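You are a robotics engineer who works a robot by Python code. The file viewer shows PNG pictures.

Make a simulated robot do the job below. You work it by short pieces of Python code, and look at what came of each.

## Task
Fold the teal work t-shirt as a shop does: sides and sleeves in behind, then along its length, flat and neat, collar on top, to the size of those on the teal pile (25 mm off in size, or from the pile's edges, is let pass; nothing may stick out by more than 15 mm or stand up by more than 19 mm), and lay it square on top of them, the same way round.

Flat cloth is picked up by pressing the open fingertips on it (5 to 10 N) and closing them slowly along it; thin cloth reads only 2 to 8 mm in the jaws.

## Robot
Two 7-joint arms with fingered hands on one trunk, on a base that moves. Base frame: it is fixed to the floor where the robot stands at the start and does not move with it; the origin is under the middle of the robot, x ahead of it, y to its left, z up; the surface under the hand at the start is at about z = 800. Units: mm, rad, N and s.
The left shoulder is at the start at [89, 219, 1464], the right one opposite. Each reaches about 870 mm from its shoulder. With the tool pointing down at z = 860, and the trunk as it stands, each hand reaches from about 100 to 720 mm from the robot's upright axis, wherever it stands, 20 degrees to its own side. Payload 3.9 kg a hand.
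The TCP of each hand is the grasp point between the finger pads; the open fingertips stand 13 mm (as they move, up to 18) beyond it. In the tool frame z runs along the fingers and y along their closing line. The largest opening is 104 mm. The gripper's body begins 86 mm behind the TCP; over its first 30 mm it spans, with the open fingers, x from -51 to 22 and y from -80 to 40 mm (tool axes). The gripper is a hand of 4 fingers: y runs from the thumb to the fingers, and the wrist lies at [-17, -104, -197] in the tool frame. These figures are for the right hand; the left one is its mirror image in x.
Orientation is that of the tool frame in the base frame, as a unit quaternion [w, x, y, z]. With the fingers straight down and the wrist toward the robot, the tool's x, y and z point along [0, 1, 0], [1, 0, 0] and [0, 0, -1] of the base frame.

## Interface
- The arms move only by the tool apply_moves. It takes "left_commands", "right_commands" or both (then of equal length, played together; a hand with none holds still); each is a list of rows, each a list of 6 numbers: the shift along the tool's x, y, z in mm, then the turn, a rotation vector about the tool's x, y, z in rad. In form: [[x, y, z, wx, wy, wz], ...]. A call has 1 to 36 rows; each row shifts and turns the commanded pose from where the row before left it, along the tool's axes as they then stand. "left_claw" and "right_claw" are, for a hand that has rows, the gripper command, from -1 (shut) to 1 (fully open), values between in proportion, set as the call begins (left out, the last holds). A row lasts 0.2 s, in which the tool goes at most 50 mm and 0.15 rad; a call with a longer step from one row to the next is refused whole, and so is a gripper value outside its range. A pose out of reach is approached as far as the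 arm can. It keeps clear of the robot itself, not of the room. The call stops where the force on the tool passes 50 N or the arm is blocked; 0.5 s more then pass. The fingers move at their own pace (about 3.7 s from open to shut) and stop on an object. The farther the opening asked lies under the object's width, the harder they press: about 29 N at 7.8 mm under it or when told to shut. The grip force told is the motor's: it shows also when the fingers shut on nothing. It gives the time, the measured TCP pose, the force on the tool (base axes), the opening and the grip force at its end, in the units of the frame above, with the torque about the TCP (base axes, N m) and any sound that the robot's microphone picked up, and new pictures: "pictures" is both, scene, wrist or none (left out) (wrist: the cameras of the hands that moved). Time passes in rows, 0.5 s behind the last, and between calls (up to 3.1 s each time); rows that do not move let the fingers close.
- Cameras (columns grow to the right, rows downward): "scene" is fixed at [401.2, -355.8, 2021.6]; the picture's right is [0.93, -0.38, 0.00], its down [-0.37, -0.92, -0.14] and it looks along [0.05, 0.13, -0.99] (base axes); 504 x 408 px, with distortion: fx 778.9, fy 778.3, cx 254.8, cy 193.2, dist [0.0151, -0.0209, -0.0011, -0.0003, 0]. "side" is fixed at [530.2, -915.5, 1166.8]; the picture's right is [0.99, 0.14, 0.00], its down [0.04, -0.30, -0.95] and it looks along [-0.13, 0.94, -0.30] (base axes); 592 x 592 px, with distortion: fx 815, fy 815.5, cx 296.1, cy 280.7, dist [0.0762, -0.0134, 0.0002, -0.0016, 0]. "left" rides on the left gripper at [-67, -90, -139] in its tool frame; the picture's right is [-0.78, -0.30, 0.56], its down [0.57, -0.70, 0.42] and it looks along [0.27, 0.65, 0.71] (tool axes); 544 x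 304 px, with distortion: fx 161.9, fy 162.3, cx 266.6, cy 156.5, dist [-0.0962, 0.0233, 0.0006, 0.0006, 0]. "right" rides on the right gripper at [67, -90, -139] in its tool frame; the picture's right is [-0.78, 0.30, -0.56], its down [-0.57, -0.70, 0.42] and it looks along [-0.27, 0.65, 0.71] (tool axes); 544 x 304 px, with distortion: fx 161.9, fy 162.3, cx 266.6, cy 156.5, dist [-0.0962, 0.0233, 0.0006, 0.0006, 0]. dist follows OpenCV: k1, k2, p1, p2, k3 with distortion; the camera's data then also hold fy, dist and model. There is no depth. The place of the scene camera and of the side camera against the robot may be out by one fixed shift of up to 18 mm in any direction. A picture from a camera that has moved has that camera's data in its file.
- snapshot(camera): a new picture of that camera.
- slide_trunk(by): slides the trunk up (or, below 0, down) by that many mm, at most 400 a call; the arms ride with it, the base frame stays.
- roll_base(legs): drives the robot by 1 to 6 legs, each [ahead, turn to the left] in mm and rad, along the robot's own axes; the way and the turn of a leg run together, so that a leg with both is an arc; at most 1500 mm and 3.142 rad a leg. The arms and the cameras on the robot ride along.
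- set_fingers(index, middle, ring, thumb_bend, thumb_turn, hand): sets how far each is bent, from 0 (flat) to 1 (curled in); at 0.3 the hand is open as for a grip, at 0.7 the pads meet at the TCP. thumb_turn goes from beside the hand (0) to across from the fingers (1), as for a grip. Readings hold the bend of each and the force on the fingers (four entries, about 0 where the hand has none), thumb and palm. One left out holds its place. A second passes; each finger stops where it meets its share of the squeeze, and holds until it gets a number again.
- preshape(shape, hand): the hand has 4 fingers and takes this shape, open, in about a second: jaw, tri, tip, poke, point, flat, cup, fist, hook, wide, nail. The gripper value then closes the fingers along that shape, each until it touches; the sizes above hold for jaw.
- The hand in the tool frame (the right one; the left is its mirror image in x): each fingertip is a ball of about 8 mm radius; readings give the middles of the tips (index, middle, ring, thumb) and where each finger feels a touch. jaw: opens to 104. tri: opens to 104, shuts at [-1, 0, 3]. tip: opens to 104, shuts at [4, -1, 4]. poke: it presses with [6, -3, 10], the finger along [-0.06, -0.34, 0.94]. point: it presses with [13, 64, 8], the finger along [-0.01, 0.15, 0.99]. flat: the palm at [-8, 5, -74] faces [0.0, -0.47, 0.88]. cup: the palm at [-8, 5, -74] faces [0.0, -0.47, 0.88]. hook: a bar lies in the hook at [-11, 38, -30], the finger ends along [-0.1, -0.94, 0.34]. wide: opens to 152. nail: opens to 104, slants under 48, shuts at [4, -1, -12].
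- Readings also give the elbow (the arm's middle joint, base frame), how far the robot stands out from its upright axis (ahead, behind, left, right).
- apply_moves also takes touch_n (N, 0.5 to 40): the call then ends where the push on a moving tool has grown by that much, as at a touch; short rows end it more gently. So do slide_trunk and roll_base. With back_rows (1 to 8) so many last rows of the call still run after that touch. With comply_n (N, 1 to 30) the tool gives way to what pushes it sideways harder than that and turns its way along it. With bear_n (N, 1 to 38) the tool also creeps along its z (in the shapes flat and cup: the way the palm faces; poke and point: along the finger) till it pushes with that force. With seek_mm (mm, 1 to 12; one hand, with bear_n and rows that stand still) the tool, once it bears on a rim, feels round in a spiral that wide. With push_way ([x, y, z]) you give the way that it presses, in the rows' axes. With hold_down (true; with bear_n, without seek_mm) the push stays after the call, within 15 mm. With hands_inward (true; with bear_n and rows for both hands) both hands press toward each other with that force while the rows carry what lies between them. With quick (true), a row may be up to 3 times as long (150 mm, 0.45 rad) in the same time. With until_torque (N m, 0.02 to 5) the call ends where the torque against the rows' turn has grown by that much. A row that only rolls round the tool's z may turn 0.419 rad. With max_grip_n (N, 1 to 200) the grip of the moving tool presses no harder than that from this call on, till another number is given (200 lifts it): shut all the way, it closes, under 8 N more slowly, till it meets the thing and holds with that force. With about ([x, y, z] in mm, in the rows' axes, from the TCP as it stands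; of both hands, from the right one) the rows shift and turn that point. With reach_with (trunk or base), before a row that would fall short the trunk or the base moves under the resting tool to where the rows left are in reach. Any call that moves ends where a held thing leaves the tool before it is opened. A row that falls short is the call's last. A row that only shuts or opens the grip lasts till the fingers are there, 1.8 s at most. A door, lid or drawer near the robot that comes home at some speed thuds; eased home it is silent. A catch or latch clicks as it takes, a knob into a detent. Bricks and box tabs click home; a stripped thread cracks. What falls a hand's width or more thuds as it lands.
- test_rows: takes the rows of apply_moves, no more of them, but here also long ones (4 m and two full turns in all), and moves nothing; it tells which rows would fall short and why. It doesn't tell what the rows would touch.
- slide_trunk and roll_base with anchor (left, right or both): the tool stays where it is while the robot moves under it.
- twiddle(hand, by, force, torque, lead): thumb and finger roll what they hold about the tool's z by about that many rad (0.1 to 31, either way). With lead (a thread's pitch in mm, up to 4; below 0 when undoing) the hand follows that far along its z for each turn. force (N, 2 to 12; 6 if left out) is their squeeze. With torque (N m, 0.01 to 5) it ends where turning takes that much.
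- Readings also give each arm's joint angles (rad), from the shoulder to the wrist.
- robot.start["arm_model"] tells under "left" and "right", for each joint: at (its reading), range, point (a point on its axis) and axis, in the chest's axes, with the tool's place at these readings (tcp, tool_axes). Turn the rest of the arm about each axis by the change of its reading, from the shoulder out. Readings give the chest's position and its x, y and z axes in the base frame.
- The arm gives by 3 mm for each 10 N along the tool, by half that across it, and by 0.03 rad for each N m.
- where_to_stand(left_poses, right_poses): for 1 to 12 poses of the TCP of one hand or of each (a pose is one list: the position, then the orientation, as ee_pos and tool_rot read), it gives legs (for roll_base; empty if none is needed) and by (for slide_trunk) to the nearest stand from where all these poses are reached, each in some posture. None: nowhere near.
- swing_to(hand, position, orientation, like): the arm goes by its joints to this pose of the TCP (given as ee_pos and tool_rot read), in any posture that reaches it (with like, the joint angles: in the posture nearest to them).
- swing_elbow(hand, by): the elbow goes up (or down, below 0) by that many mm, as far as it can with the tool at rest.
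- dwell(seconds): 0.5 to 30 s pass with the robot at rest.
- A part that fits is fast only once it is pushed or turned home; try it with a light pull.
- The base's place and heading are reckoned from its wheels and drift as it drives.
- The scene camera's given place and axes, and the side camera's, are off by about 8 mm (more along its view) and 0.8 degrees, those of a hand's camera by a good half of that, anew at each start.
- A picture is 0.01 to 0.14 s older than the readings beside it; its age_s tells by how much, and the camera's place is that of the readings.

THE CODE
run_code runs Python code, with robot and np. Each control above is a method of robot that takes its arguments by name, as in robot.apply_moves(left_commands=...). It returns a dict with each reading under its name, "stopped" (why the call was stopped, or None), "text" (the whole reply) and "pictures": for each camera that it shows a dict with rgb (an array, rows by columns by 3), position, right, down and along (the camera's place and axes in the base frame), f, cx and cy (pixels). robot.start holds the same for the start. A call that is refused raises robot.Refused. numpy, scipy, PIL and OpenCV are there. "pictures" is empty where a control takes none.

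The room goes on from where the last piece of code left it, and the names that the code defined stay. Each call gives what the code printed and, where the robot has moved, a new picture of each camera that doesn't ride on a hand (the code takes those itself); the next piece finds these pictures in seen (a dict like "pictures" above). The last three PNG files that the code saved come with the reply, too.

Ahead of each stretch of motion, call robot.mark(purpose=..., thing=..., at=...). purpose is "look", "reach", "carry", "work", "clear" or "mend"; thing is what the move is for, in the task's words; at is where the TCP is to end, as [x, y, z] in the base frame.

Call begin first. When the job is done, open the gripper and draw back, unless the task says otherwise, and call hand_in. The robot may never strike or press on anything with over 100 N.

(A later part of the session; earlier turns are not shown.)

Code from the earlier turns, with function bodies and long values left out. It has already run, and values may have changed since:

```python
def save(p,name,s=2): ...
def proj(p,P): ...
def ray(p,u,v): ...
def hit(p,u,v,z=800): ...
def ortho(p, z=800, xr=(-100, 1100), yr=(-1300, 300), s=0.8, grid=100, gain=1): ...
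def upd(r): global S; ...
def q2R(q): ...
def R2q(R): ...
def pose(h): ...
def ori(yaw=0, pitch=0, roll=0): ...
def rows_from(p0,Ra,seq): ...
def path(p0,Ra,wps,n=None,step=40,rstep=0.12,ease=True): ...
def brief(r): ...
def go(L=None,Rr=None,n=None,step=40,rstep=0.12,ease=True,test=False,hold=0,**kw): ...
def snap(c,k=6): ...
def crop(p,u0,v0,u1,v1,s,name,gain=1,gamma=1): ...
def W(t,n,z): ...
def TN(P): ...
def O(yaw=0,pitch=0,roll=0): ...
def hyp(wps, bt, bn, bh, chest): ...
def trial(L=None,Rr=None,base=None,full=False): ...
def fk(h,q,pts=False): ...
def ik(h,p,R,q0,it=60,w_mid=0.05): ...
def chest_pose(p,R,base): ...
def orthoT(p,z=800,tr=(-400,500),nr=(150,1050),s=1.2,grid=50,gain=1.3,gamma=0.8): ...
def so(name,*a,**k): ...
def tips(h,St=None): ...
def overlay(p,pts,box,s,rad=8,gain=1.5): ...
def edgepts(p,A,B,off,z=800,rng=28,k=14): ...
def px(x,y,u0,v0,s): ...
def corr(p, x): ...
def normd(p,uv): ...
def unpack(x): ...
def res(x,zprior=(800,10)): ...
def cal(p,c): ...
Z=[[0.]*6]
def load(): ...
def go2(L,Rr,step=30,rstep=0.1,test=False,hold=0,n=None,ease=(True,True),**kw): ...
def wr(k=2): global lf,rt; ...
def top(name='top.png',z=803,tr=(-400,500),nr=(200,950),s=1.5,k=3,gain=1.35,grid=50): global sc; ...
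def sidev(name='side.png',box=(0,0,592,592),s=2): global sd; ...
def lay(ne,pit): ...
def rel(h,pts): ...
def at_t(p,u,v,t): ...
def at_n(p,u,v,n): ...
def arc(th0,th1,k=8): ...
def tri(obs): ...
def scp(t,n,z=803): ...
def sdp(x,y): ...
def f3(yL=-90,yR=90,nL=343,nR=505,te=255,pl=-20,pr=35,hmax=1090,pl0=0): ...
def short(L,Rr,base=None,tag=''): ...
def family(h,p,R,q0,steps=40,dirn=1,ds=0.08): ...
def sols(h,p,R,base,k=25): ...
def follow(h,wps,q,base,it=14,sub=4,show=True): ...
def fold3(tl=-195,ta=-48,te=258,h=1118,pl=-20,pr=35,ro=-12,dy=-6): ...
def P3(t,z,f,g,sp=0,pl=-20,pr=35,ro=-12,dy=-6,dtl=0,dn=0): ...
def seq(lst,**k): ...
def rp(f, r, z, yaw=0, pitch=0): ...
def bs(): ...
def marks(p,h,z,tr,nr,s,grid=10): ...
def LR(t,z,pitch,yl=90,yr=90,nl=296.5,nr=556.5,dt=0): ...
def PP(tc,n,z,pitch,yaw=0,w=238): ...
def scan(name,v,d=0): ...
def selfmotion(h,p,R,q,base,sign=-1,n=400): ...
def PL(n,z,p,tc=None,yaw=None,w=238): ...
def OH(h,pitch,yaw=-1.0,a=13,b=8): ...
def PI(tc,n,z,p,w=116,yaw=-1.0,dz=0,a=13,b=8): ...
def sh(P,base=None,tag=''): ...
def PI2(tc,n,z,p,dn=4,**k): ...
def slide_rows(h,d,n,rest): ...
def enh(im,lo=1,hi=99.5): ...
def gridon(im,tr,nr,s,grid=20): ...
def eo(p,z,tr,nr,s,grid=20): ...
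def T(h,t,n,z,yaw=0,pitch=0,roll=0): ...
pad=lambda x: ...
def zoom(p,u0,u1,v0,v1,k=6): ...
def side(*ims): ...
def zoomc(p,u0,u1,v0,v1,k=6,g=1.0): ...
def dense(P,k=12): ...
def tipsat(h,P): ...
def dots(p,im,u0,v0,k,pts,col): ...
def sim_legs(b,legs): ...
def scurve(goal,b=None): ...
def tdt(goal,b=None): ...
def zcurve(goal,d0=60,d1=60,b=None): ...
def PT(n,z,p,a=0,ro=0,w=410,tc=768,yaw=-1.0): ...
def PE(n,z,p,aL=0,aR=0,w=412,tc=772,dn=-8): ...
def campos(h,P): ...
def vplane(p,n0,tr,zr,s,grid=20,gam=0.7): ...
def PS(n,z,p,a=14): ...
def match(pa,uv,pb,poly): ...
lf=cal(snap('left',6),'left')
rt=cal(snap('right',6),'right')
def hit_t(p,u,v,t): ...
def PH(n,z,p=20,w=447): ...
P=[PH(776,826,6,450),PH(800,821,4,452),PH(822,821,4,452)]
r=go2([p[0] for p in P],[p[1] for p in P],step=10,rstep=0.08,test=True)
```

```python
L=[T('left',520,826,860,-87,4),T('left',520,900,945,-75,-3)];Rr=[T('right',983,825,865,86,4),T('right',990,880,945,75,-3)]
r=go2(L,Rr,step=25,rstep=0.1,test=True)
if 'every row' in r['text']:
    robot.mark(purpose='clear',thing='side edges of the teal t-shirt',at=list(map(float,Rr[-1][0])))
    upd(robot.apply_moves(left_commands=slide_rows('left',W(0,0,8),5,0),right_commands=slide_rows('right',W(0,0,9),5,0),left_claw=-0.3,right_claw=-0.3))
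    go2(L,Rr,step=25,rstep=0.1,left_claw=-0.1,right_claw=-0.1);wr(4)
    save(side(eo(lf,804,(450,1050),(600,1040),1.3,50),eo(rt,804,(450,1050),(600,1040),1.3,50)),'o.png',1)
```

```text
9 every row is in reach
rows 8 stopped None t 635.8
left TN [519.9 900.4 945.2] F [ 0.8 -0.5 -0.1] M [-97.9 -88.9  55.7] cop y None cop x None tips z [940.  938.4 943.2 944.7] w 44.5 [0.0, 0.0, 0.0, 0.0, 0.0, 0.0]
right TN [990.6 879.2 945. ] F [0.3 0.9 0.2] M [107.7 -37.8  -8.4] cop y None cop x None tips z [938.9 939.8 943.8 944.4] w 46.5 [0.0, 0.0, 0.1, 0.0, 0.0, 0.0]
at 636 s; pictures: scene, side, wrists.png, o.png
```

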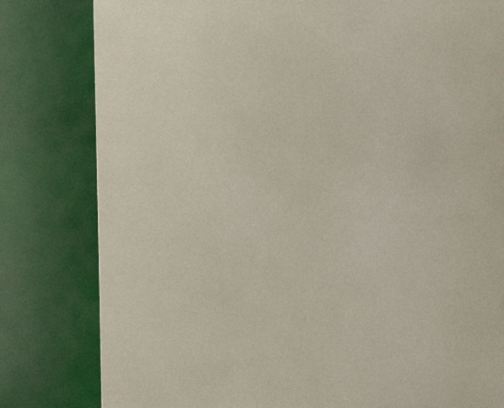

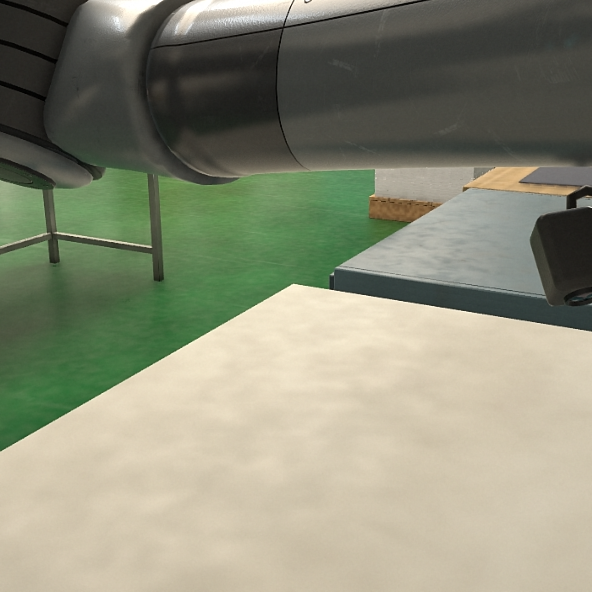

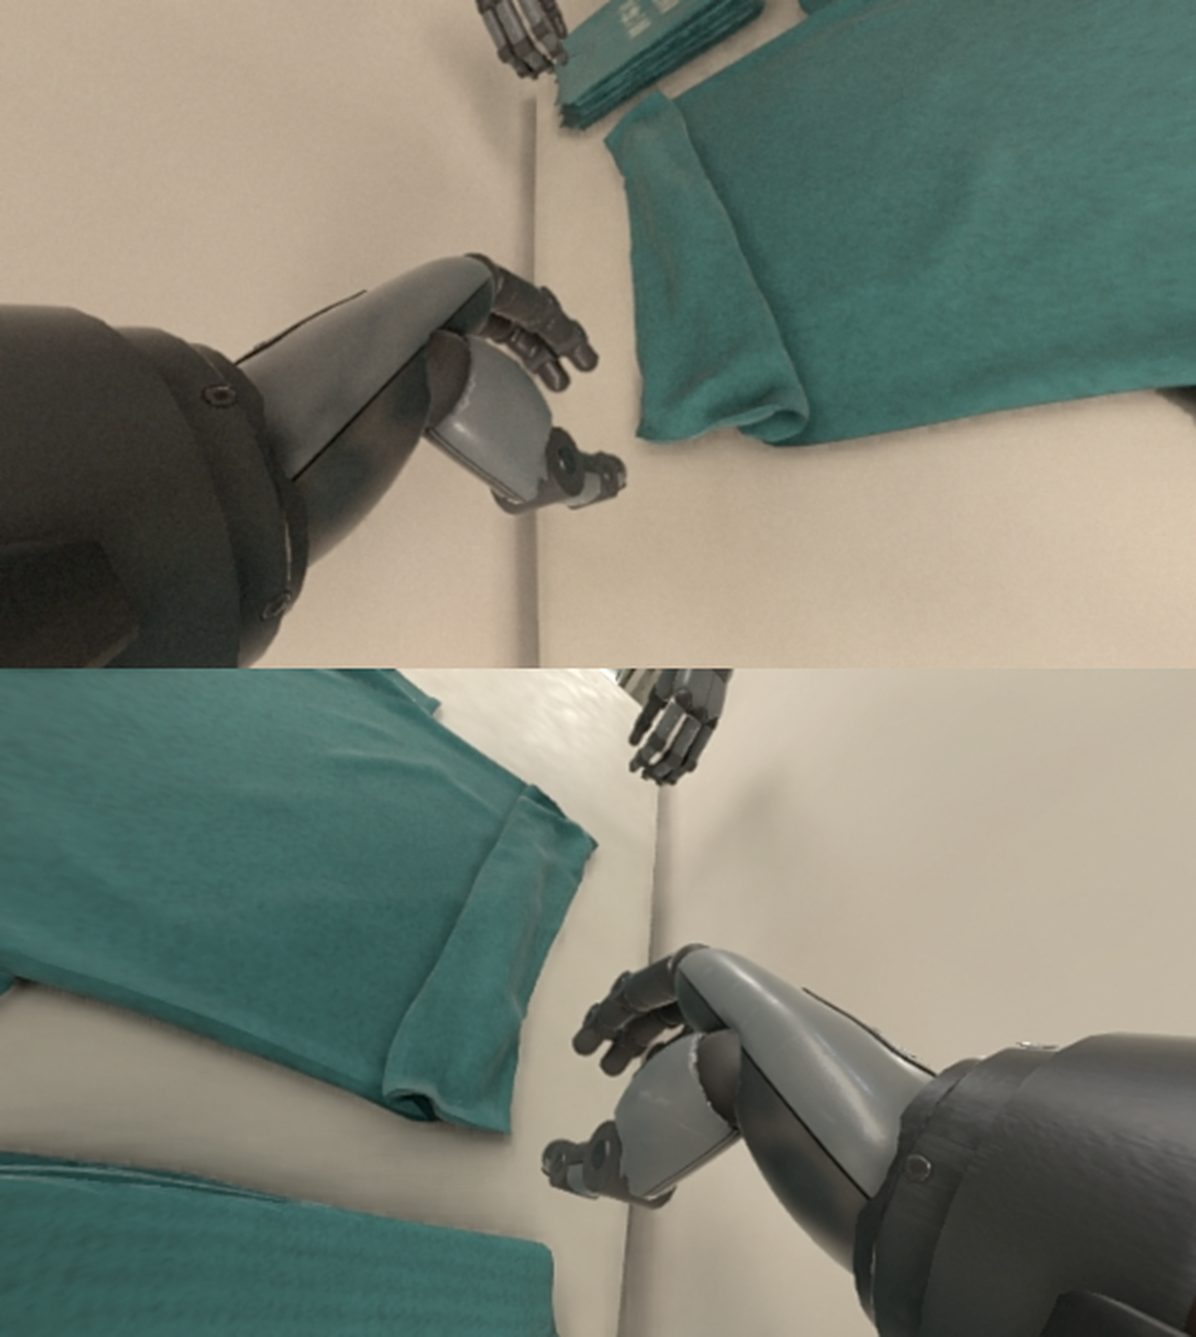

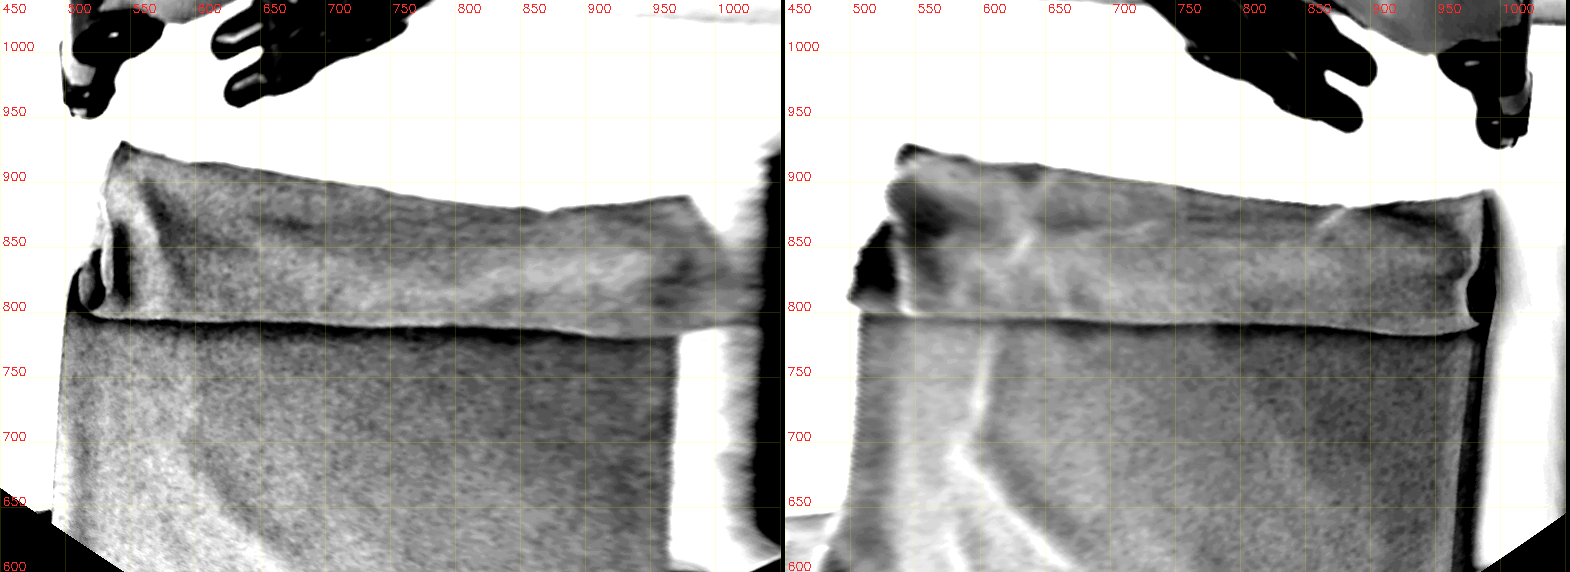

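```python
L=[T('left',543,903,880,-88,0),T('left',549,903,838,-92,0)];Rr=[T('right',974,873,880,86,0),T('right',974,871,838,90,0)]
r=go2(L,Rr,step=22,rstep=0.1,test=True)
if 'every row' in r['text']:
    robot.mark(purpose='mend',thing='hem corners of the teal t-shirt',at=list(map(float,W(974,871,812))))
    go2(L,Rr,step=22,rstep=0.1,right_claw=-0.25);wr(3)
    save(side(marks(lf,'left',804,(480,660),(790,970),4,20),marks(rt,'right',804,(900,1080),(790,970),4,20)),'o.png',1)
```

```text
8 every row is in reach
rows 8 stopped None t 637.8
left TN [549.3 903.  838. ] F [ 0.7 -0.5 -0. ] M [-79.3 -65.8  39.7] cop y None cop x None tips z [834.8 833.2 838.  835.4] w 44.8 [0.0, 0.0, 0.2, 0.1, 0.0, 0.0]
right TN [973.4 871.2 837.6] F [0.  0.7 0.4] M [ 72.7  -4.3 -20. ] cop y None cop x None tips z [834.4 834.4 837.3 834.9] w 39.0 [0.0, 0.0, 0.0, 0.0, 0.0, 0.0]
at 638 s; pictures: scene, side, wrists.png, o.png
```

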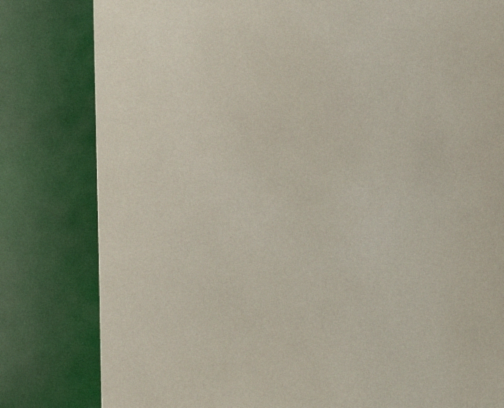

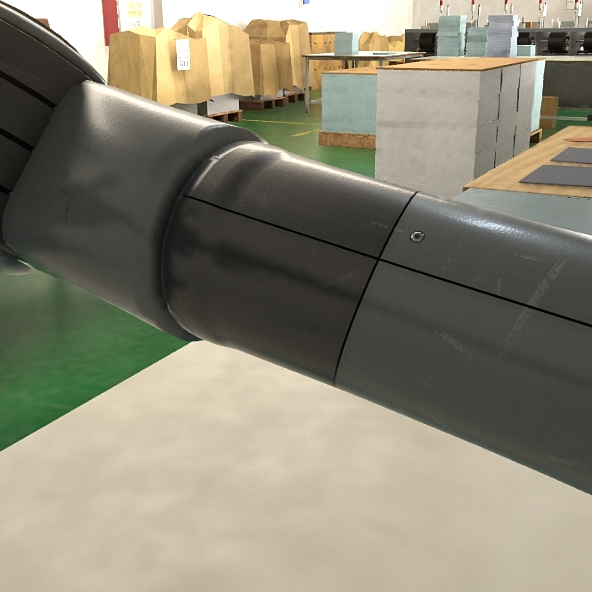

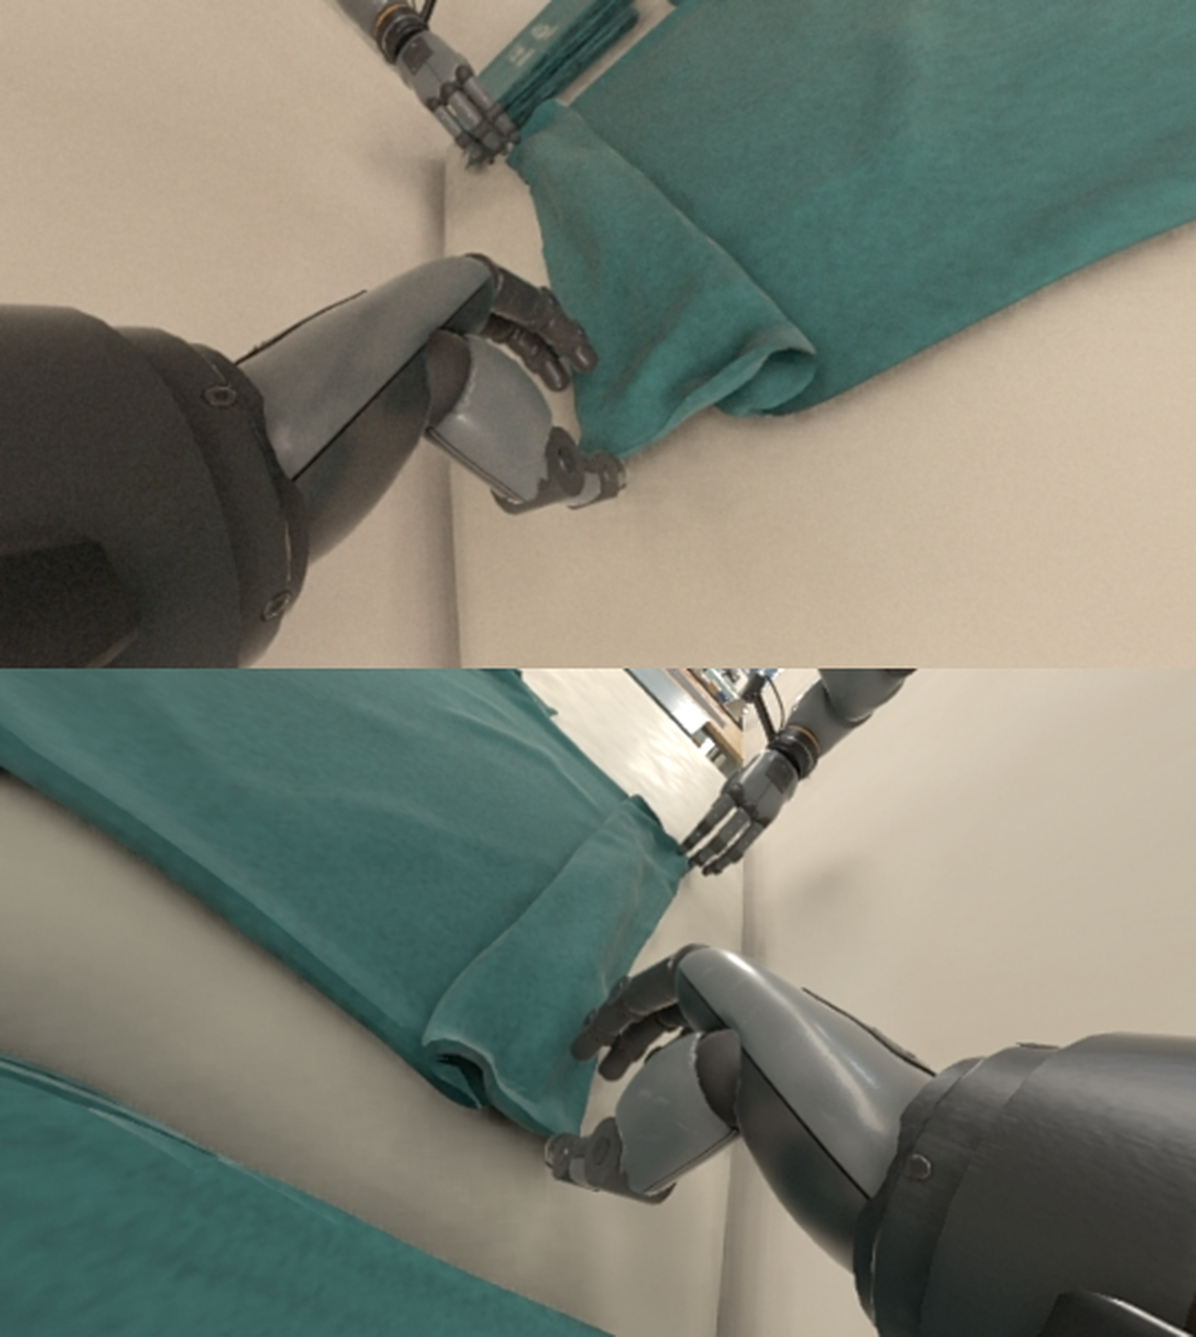

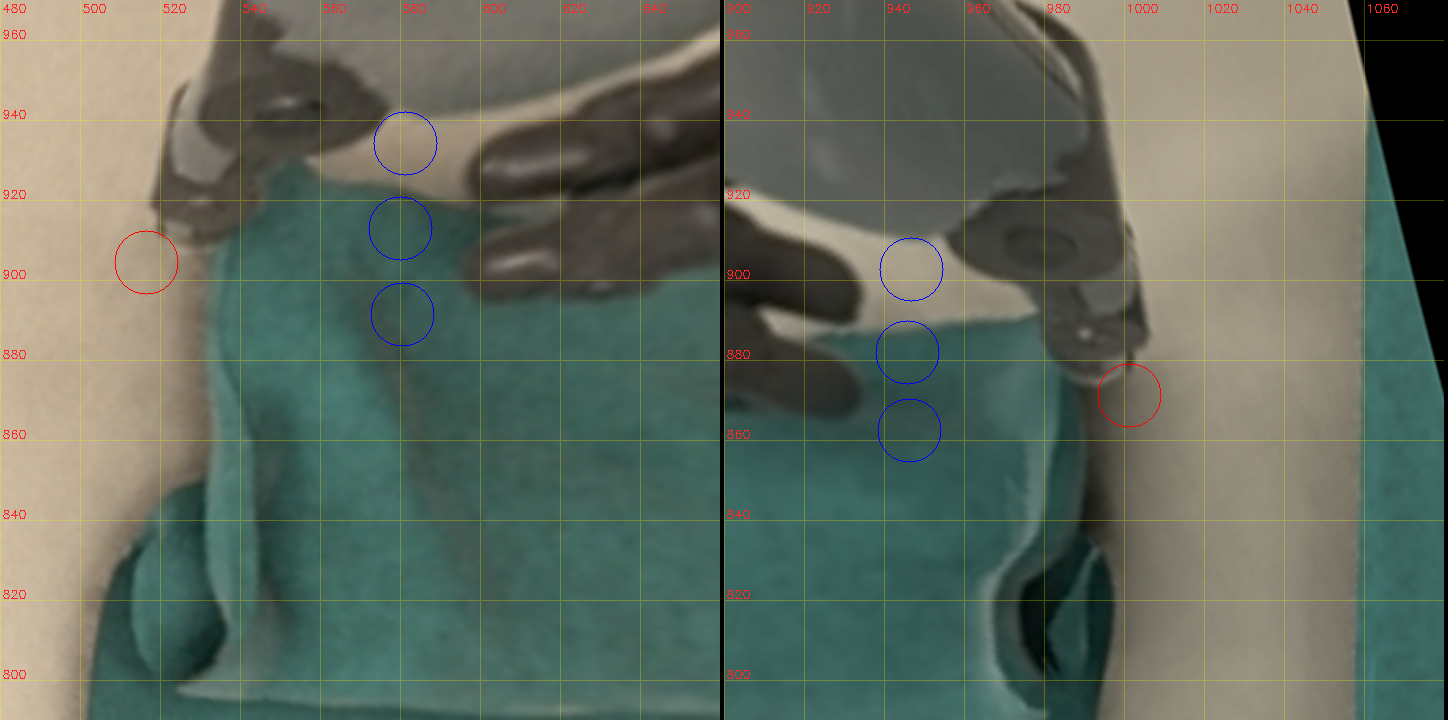

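```python
go2([T('left',546,902,824,-92,0)],[T('right',976,868,822,90,0)],step=10)
upd(robot.apply_moves(left_commands=Z*6,right_commands=Z*6,bear_n=6.5));load()
upd(robot.apply_moves(left_commands=Z*10,right_commands=Z*10,left_claw=-1,right_claw=-1,bear_n=6.5,max_grip_n=200));load()
L=[T('left',544,906,840,-91,3),T('left',537,925,900,-88,10)];Rr=[T('right',976,876,840,90,3),T('right',978,912,900,88,10)]
r=go2(L,Rr,step=14,rstep=0.1,test=True)
if 'every row' in r['text']:
    go2(L,Rr,step=14,rstep=0.1);wr(3)
```

```text
rows 4 stopped None t 639.1
left TN [546.4 901.7 824.1] F [ 0.7 -0.3 -0.2] M [-44.1 -57.8  30.3] cop y None cop x None tips z [820.7 819.1 823.9 821.7] w 44.8 [0.0, 0.0, 0.0, 0.0, 0.0, 0.1]
right TN [976.1 867.9 822.4] F [-0.   0.2  0.1] M [ 25.5  12.1 -20.1] cop y None cop x None tips z [818.9 818.9 821.9 820. ] w 39.0 [0.0, 0.0, 0.1, 0.0, 0.0, 0.0]
left TN [547.1 901.9 816. ] F [ 0.6 -1.2 -6.3] M [-274.1  -97.1   19.2] cop y 43.5 cop x -15.4 tips z [812.  811.2 816.  813.4] w 46.2 [0.1, 0.1, 0.1, 0.1, 0.0, 0.0]
right TN [975.2 867.5 811.2] F [ 0.4  0.2 -6.6] M [-60.5 -20.9  -9.8] cop y 9.2 cop x -3.2 tips z [807.8 807.9 811.  808.6] w 39.0 [0.0, 0.1, 0.0, 0.1, 0.0, 0.0]
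left TN [547.8 902.6 817. ] F [ 0.7  1.4 -6.3] M [-139.3    0.7   -0.9] cop y 22.1 cop x 0.1 tips z [813.1 812.6 817.  813.7] w 0.0 [0.0, 0.0, 0.1, 0.1, 0.0, 0.0]
right TN [975.  867.6 812.2] F [ 0.4  1.4 -6.5] M [ 33.5 -54.4 -50.2] cop y -5.2 cop x -8.4 tips z [808.5 807.7 812.7 807.9] w 0.0 [0.0, 0.0, 0.0, 0.1, 0.0, 0.1]
10 every row is in reach
rows 10 stopped None t 647.7
left TN [536.7 924.6 894.9] F [0.6 0.4 0.2] M [-87.8 -50.   22.3] cop y None cop x None tips z [892.4 890.2 894.6 890.6] w 0.0 [0.0, 0.0, 0.0, 0.0, 0.0, 0.0]
right TN [979.3 913.  895.5] F [-0.3  1.4  0.4] M [ 50.6  55.7 -61.1] cop y None cop x None tips z [892.4 891.6 895.6 890.3] w 0.0 [0.0, 0.0, 0.1, 0.0, 0.0, 0.0]
at 648 s; pictures: scene, side, wrists.png
```

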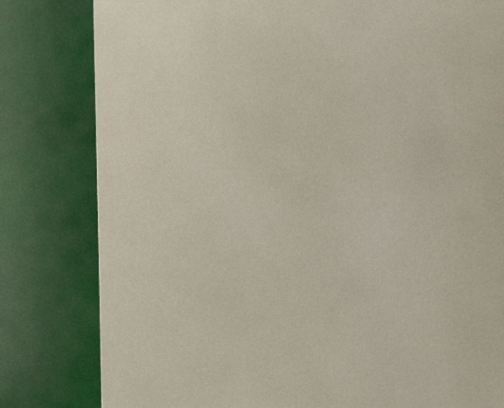

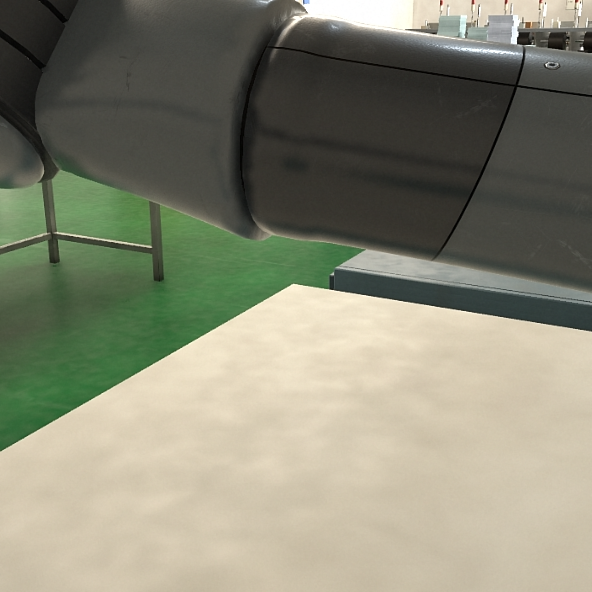

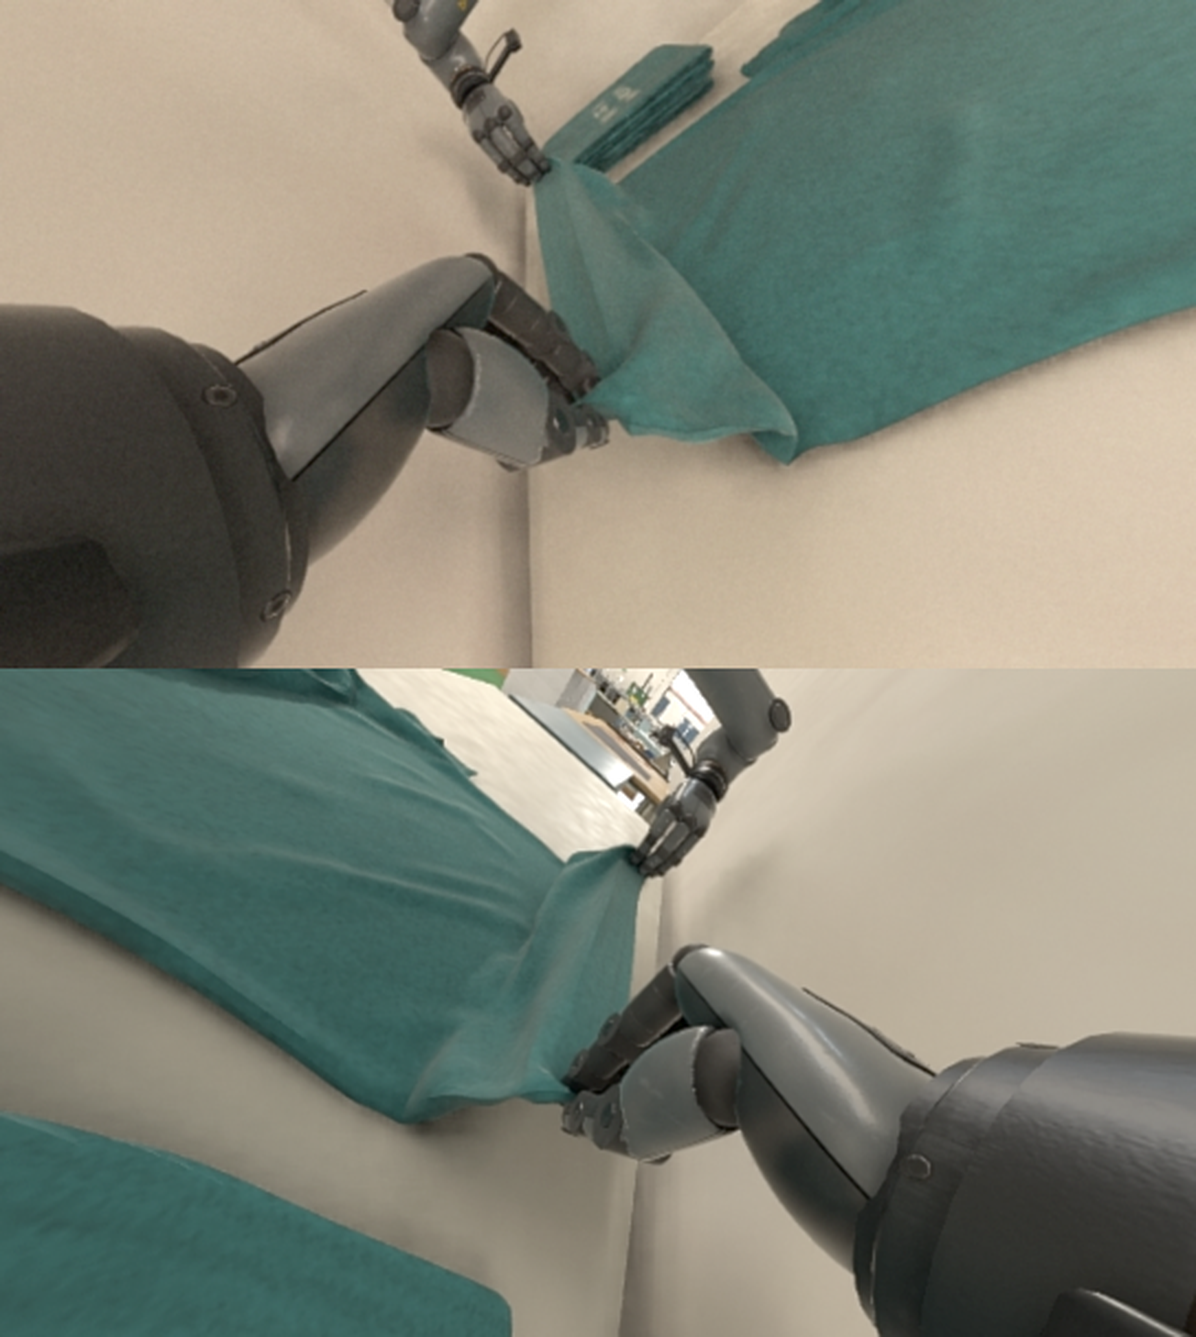

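```python
L=[T('left',535,955,895,-84,10),T('left',533,968,850,-84,8),T('left',533,968,828,-84,6)];Rr=[T('right',980,948,895,82,10),T('right',981,959,850,82,8),T('right',981,959,826,82,6)]
r=go2(L,Rr,step=14,rstep=0.1,test=True)
if 'every row' in r['text']:
    go2(L,Rr,step=14,rstep=0.1);wr(3)
    save(side(eo(lf,804,(450,1050),(500,1050),1.3,50),eo(rt,804,(450,1050),(500,1050),1.3,50)),'o.png',1)
```

```text
10 left hand would fall short: row 1, 2, 3, 4, 5, 6, 7, 8 (row 1: the arm is stretched; short by 4.0 mm and 0.0 rad; the last pose is in reach with the trunk moved by -250.0 mm; with reach_with the robot looks for a place from which the rows are in reach)
right hand would fall short: row 3, 4, 5, 6, 7, 8, 9 (row 3: the arm is stretched; short by 11.0 mm and 0.035 rad; the last pose is in reach with the trunk moved by -150.0 mm; with reach_with the robot looks for a place from which the rows are in reach)
at 648 s; pictures: scene, side
```

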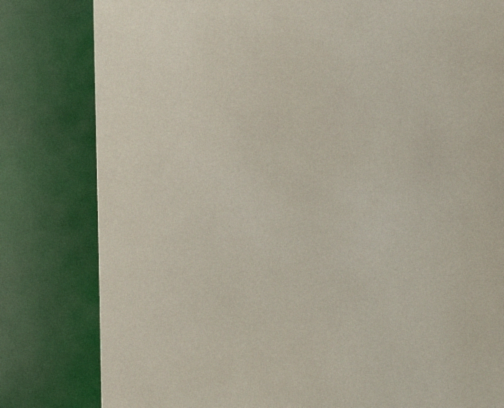

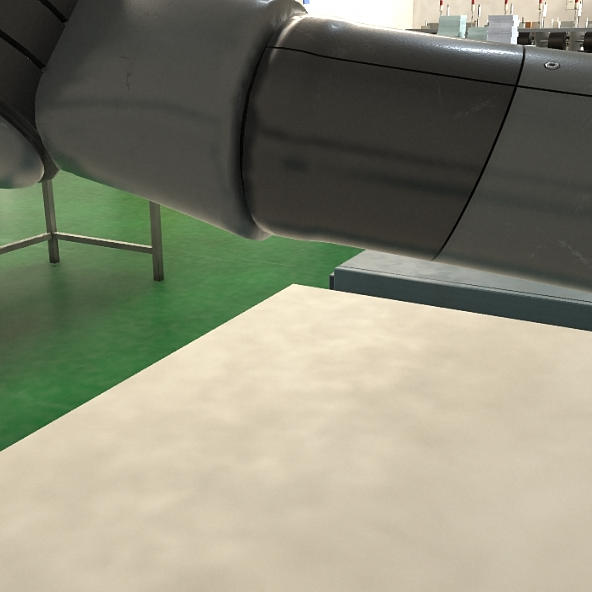

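```python
for yw,ro in[(75,18),(70,25)]:
    L=[T('left',535,952,895,-yw,10,ro),T('left',533,970,850,-yw,8,ro),T('left',533,972,832,-yw,6,ro)];Rr=[T('right',980,945,895,yw,10,-ro),T('right',981,960,850,yw,8,-ro),T('right',981,962,829,yw,6,-ro)]
    r=go2(L,Rr,step=14,rstep=0.1,test=True);print(campos('left',L[-1]),tipsat('left',L[-1]))
    if 'every row' in r['text']:
        go2(L,Rr,step=14,rstep=0.1);wr(3)
        save(side(eo(lf,804,(450,1050),(500,1050),1.3,50),eo(rt,804,(450,1050),(500,1050),1.3,50)),'o.png',1);break
```

```text
11 every row is in reach
[459. 845. 934.] [array([542., 969., 827.]), array([538., 986., 830.]), array([526., 998., 841.]), array([525., 971., 828.])]
rows 11 stopped None t 651.6
left TN [532.  971.5 833.1] F [0.1 1.4 0.3] M [-79.4 -48.9  31.7] cop y None cop x None tips z [828.1 831.6 842.  830.2] w 0.0 [0.0, 0.0, 0.0, 0.1, 0.1, 0.1]
right TN [980.  961.6 829.4] F [0.3 2.1 0.2] M [ 61.8  -9.  -52.9] cop y None cop x None tips z [824.2 826.8 838.8 826. ] w 0.0 [0.1, 0.0, 0.0, 0.0, 0.0, 0.0]
at 652 s; pictures: scene, side, wrists.png, o.png
```

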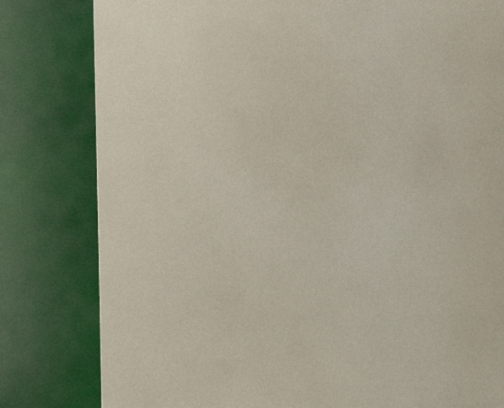

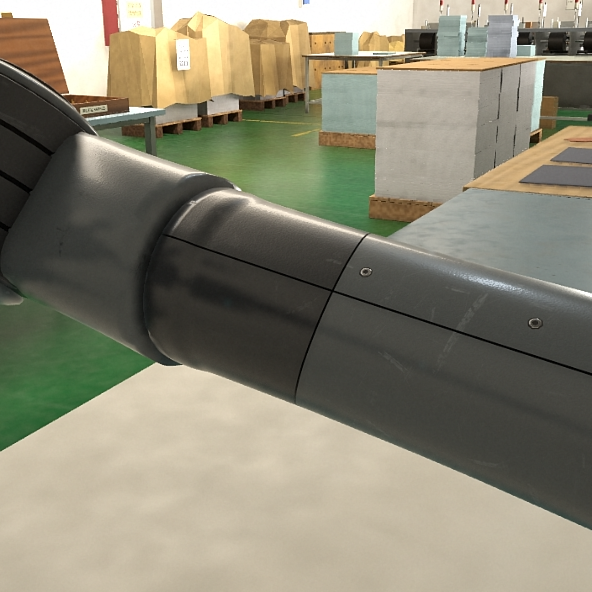

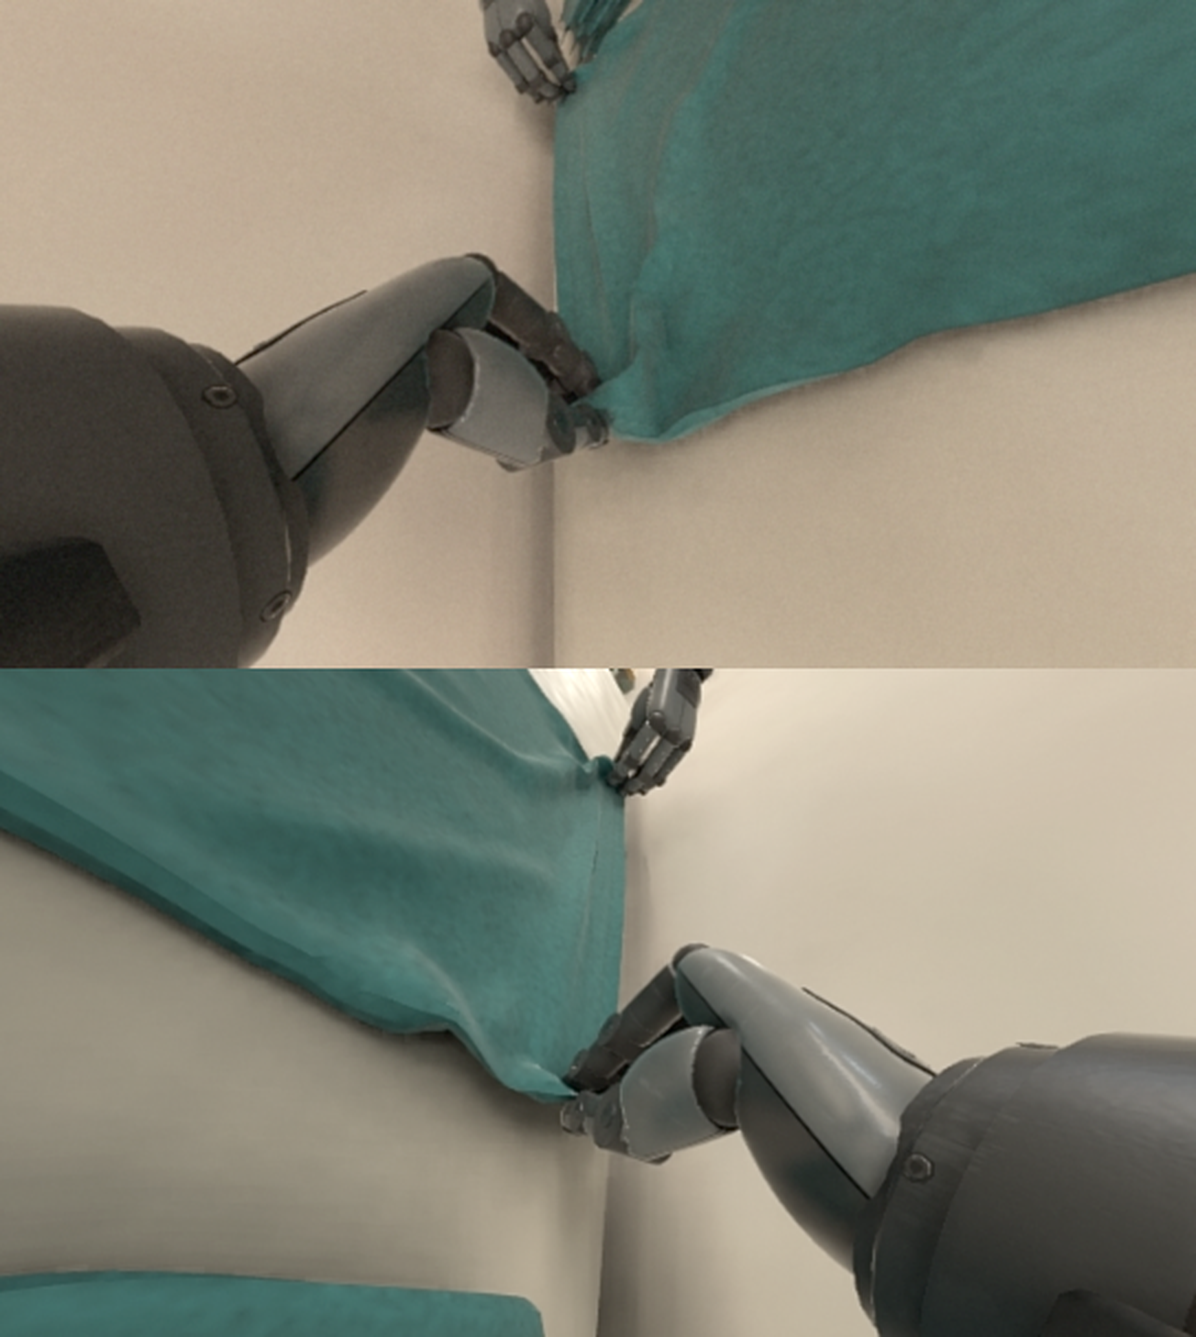

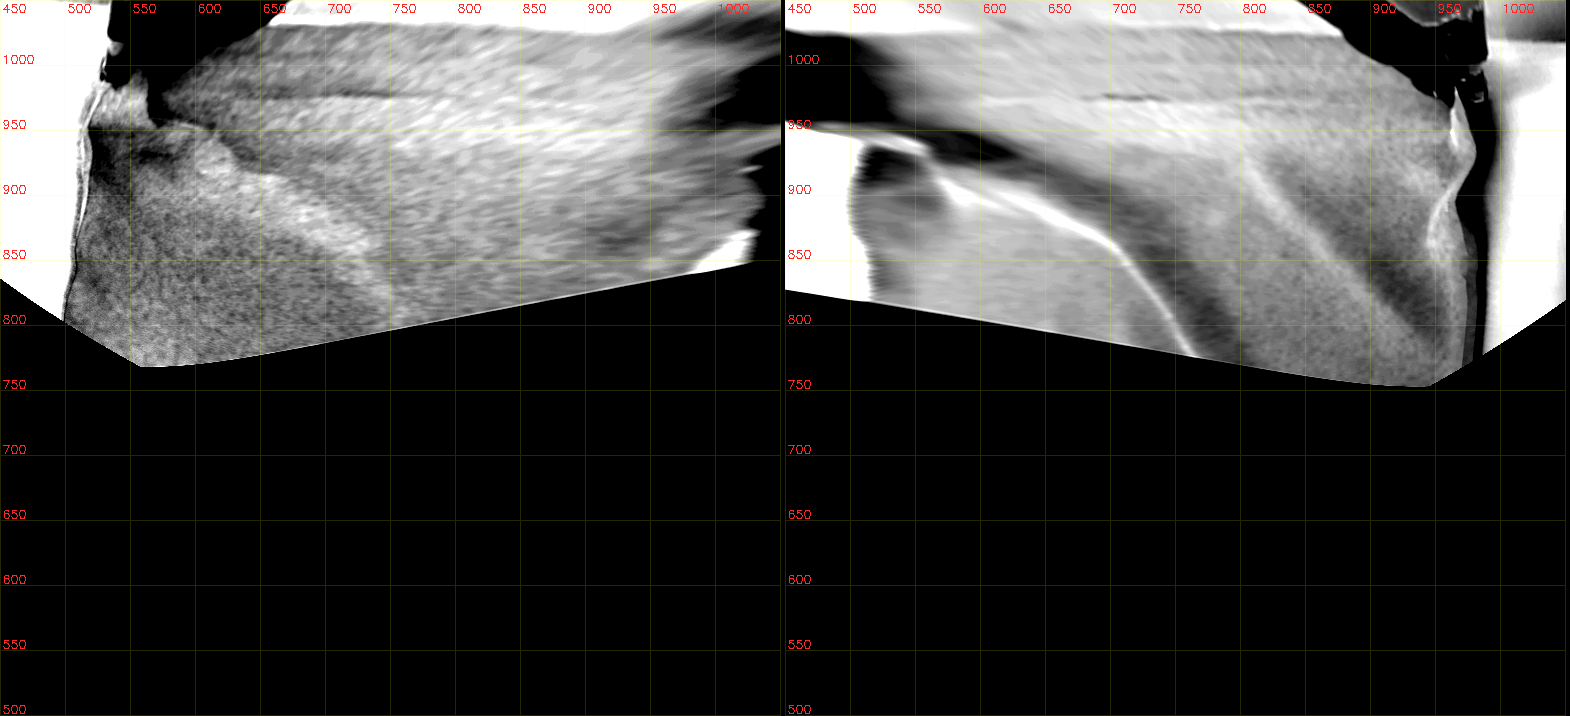

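```python
lf=cal(snap('left',10),'left');rt=cal(snap('right',10),'right')
save(side(zoomc(lf,240,320,20,190,6,1.3),zoomc(rt,235,315,30,200,6,1.3)),'a.png',1)
print(TN(lf['position']),TN(rt['position']))
```

```text
[457.  843.5 937. ] [1051.8  831.4  936.9]
at 652 s; pictures: a.png
```

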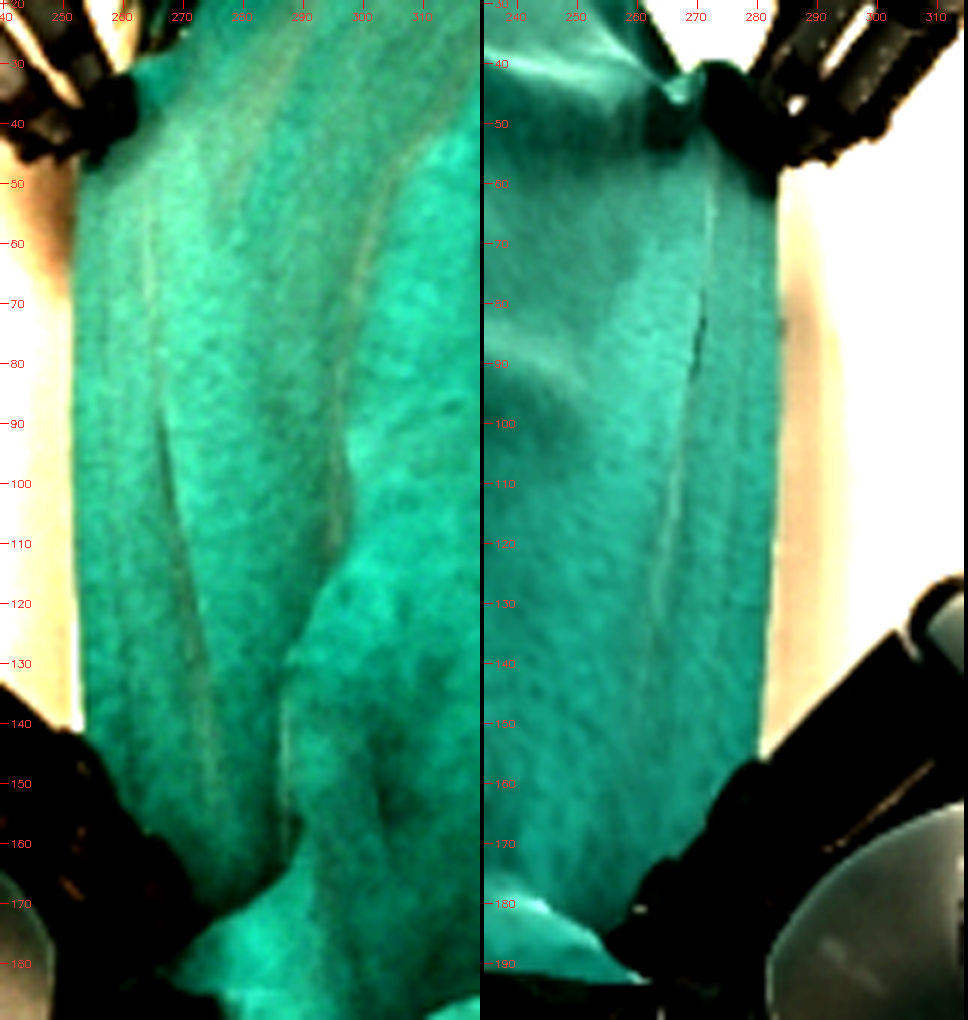

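```python
LF=[T('left',560,970,868,-78,2,20),T('left',615,968,898,-80,-10,20),T('left',668,968,872,-82,-22,20),T('left',702,968,836,-82,-28,20)]
RF=[T('right',945,960,866,78,2,-20),T('right',887,960,896,80,-10,-20),T('right',834,961,870,82,-22,-20),T('right',800,962,834,82,-28,-20)]
go(L=LF,step=16,test=True);go(Rr=RF,step=16,test=True)
print(tipsat('left',LF[-1]),campos('left',LF[-1]))
```

```text
16 every row is in reach
left fingertips at the last pose, as now bent (base frame): [[674.0, -990.0, 826.0], [692.0, -991.0, 831.0], [706.0, -991.0, 845.0], [681.0, -977.0, 836.0]]
17 right hand would fall short: row 17 (row 17: the arm is stretched; short by 5.0 mm and 0.017 rad; the last pose is in reach with the trunk moved by -50.0 mm; with reach_with the robot looks for a place from which the rows are in reach)
right fingertips at the last pose, as now bent (base frame): [[636.0, -1073.0, 826.0], [652.0, -1081.0, 830.0], [664.0, -1088.0, 843.0], [636.0, -1084.0, 835.0]]
[array([707., 965., 827.]), array([704., 982., 831.]), array([698., 995., 846.]), array([693., 967., 838.])] [705. 848. 968.]
at 652 s; pictures: scene, side
```

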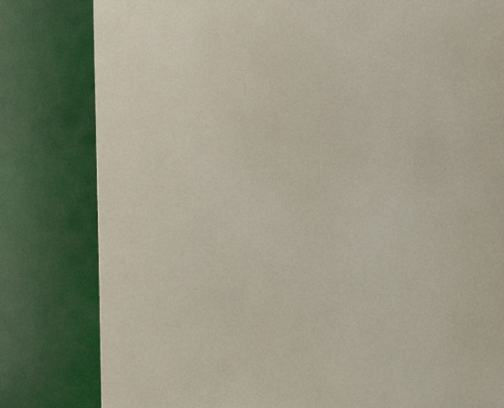

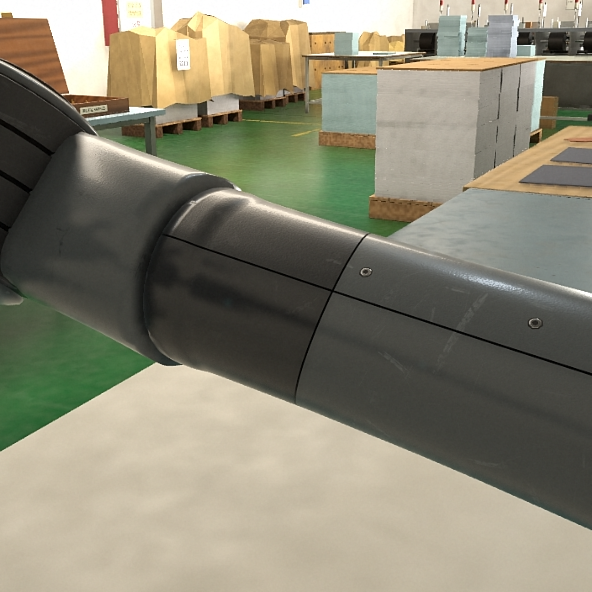

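```python
robot.mark(purpose='work',thing='left side of the teal t-shirt',at=list(map(float,LF[-1][0])))
go(L=LF,step=16);load();wr(3)
save(side(eo(lf,804,(480,900),(720,1050),1.8,20),eo(rt,804,(480,900),(720,1050),1.8,20)),'o.png',1)
```

```text
stopped: None
left pos [ 679.4 -984.2  835.5] F [0.0, 0.6, -0.3] w 0.0 gf 29.4
right pos [  579.4 -1245.2   829.1] F [0.5, 0.8, 0.0] w 0.0 gf 29.1
base [-29.8, -829.4, -0.376] chest [-26.6, -827.8, 1249.5] t 655.4
left TN [701.  969.  835.5] F [-0.2 -0.4  0.5] M [-121.    37.8  -46.1] cop y None cop x None tips z [827.3 830.9 845.  836.1] w 0.0 [0.1, 0.0, 0.1, 0.0, 0.1, 0.0]
right TN [980.4 961.8 829.1] F [0.  0.9 0.1] M [110.1 -15.6 -48.2] cop y None cop x None tips z [823.9 826.5 838.5 825.7] w 0.0 [0.0, 0.1, 0.1, 0.0, 0.0, 0.0]
at 656 s; pictures: scene, side, wrists.png, o.png
```

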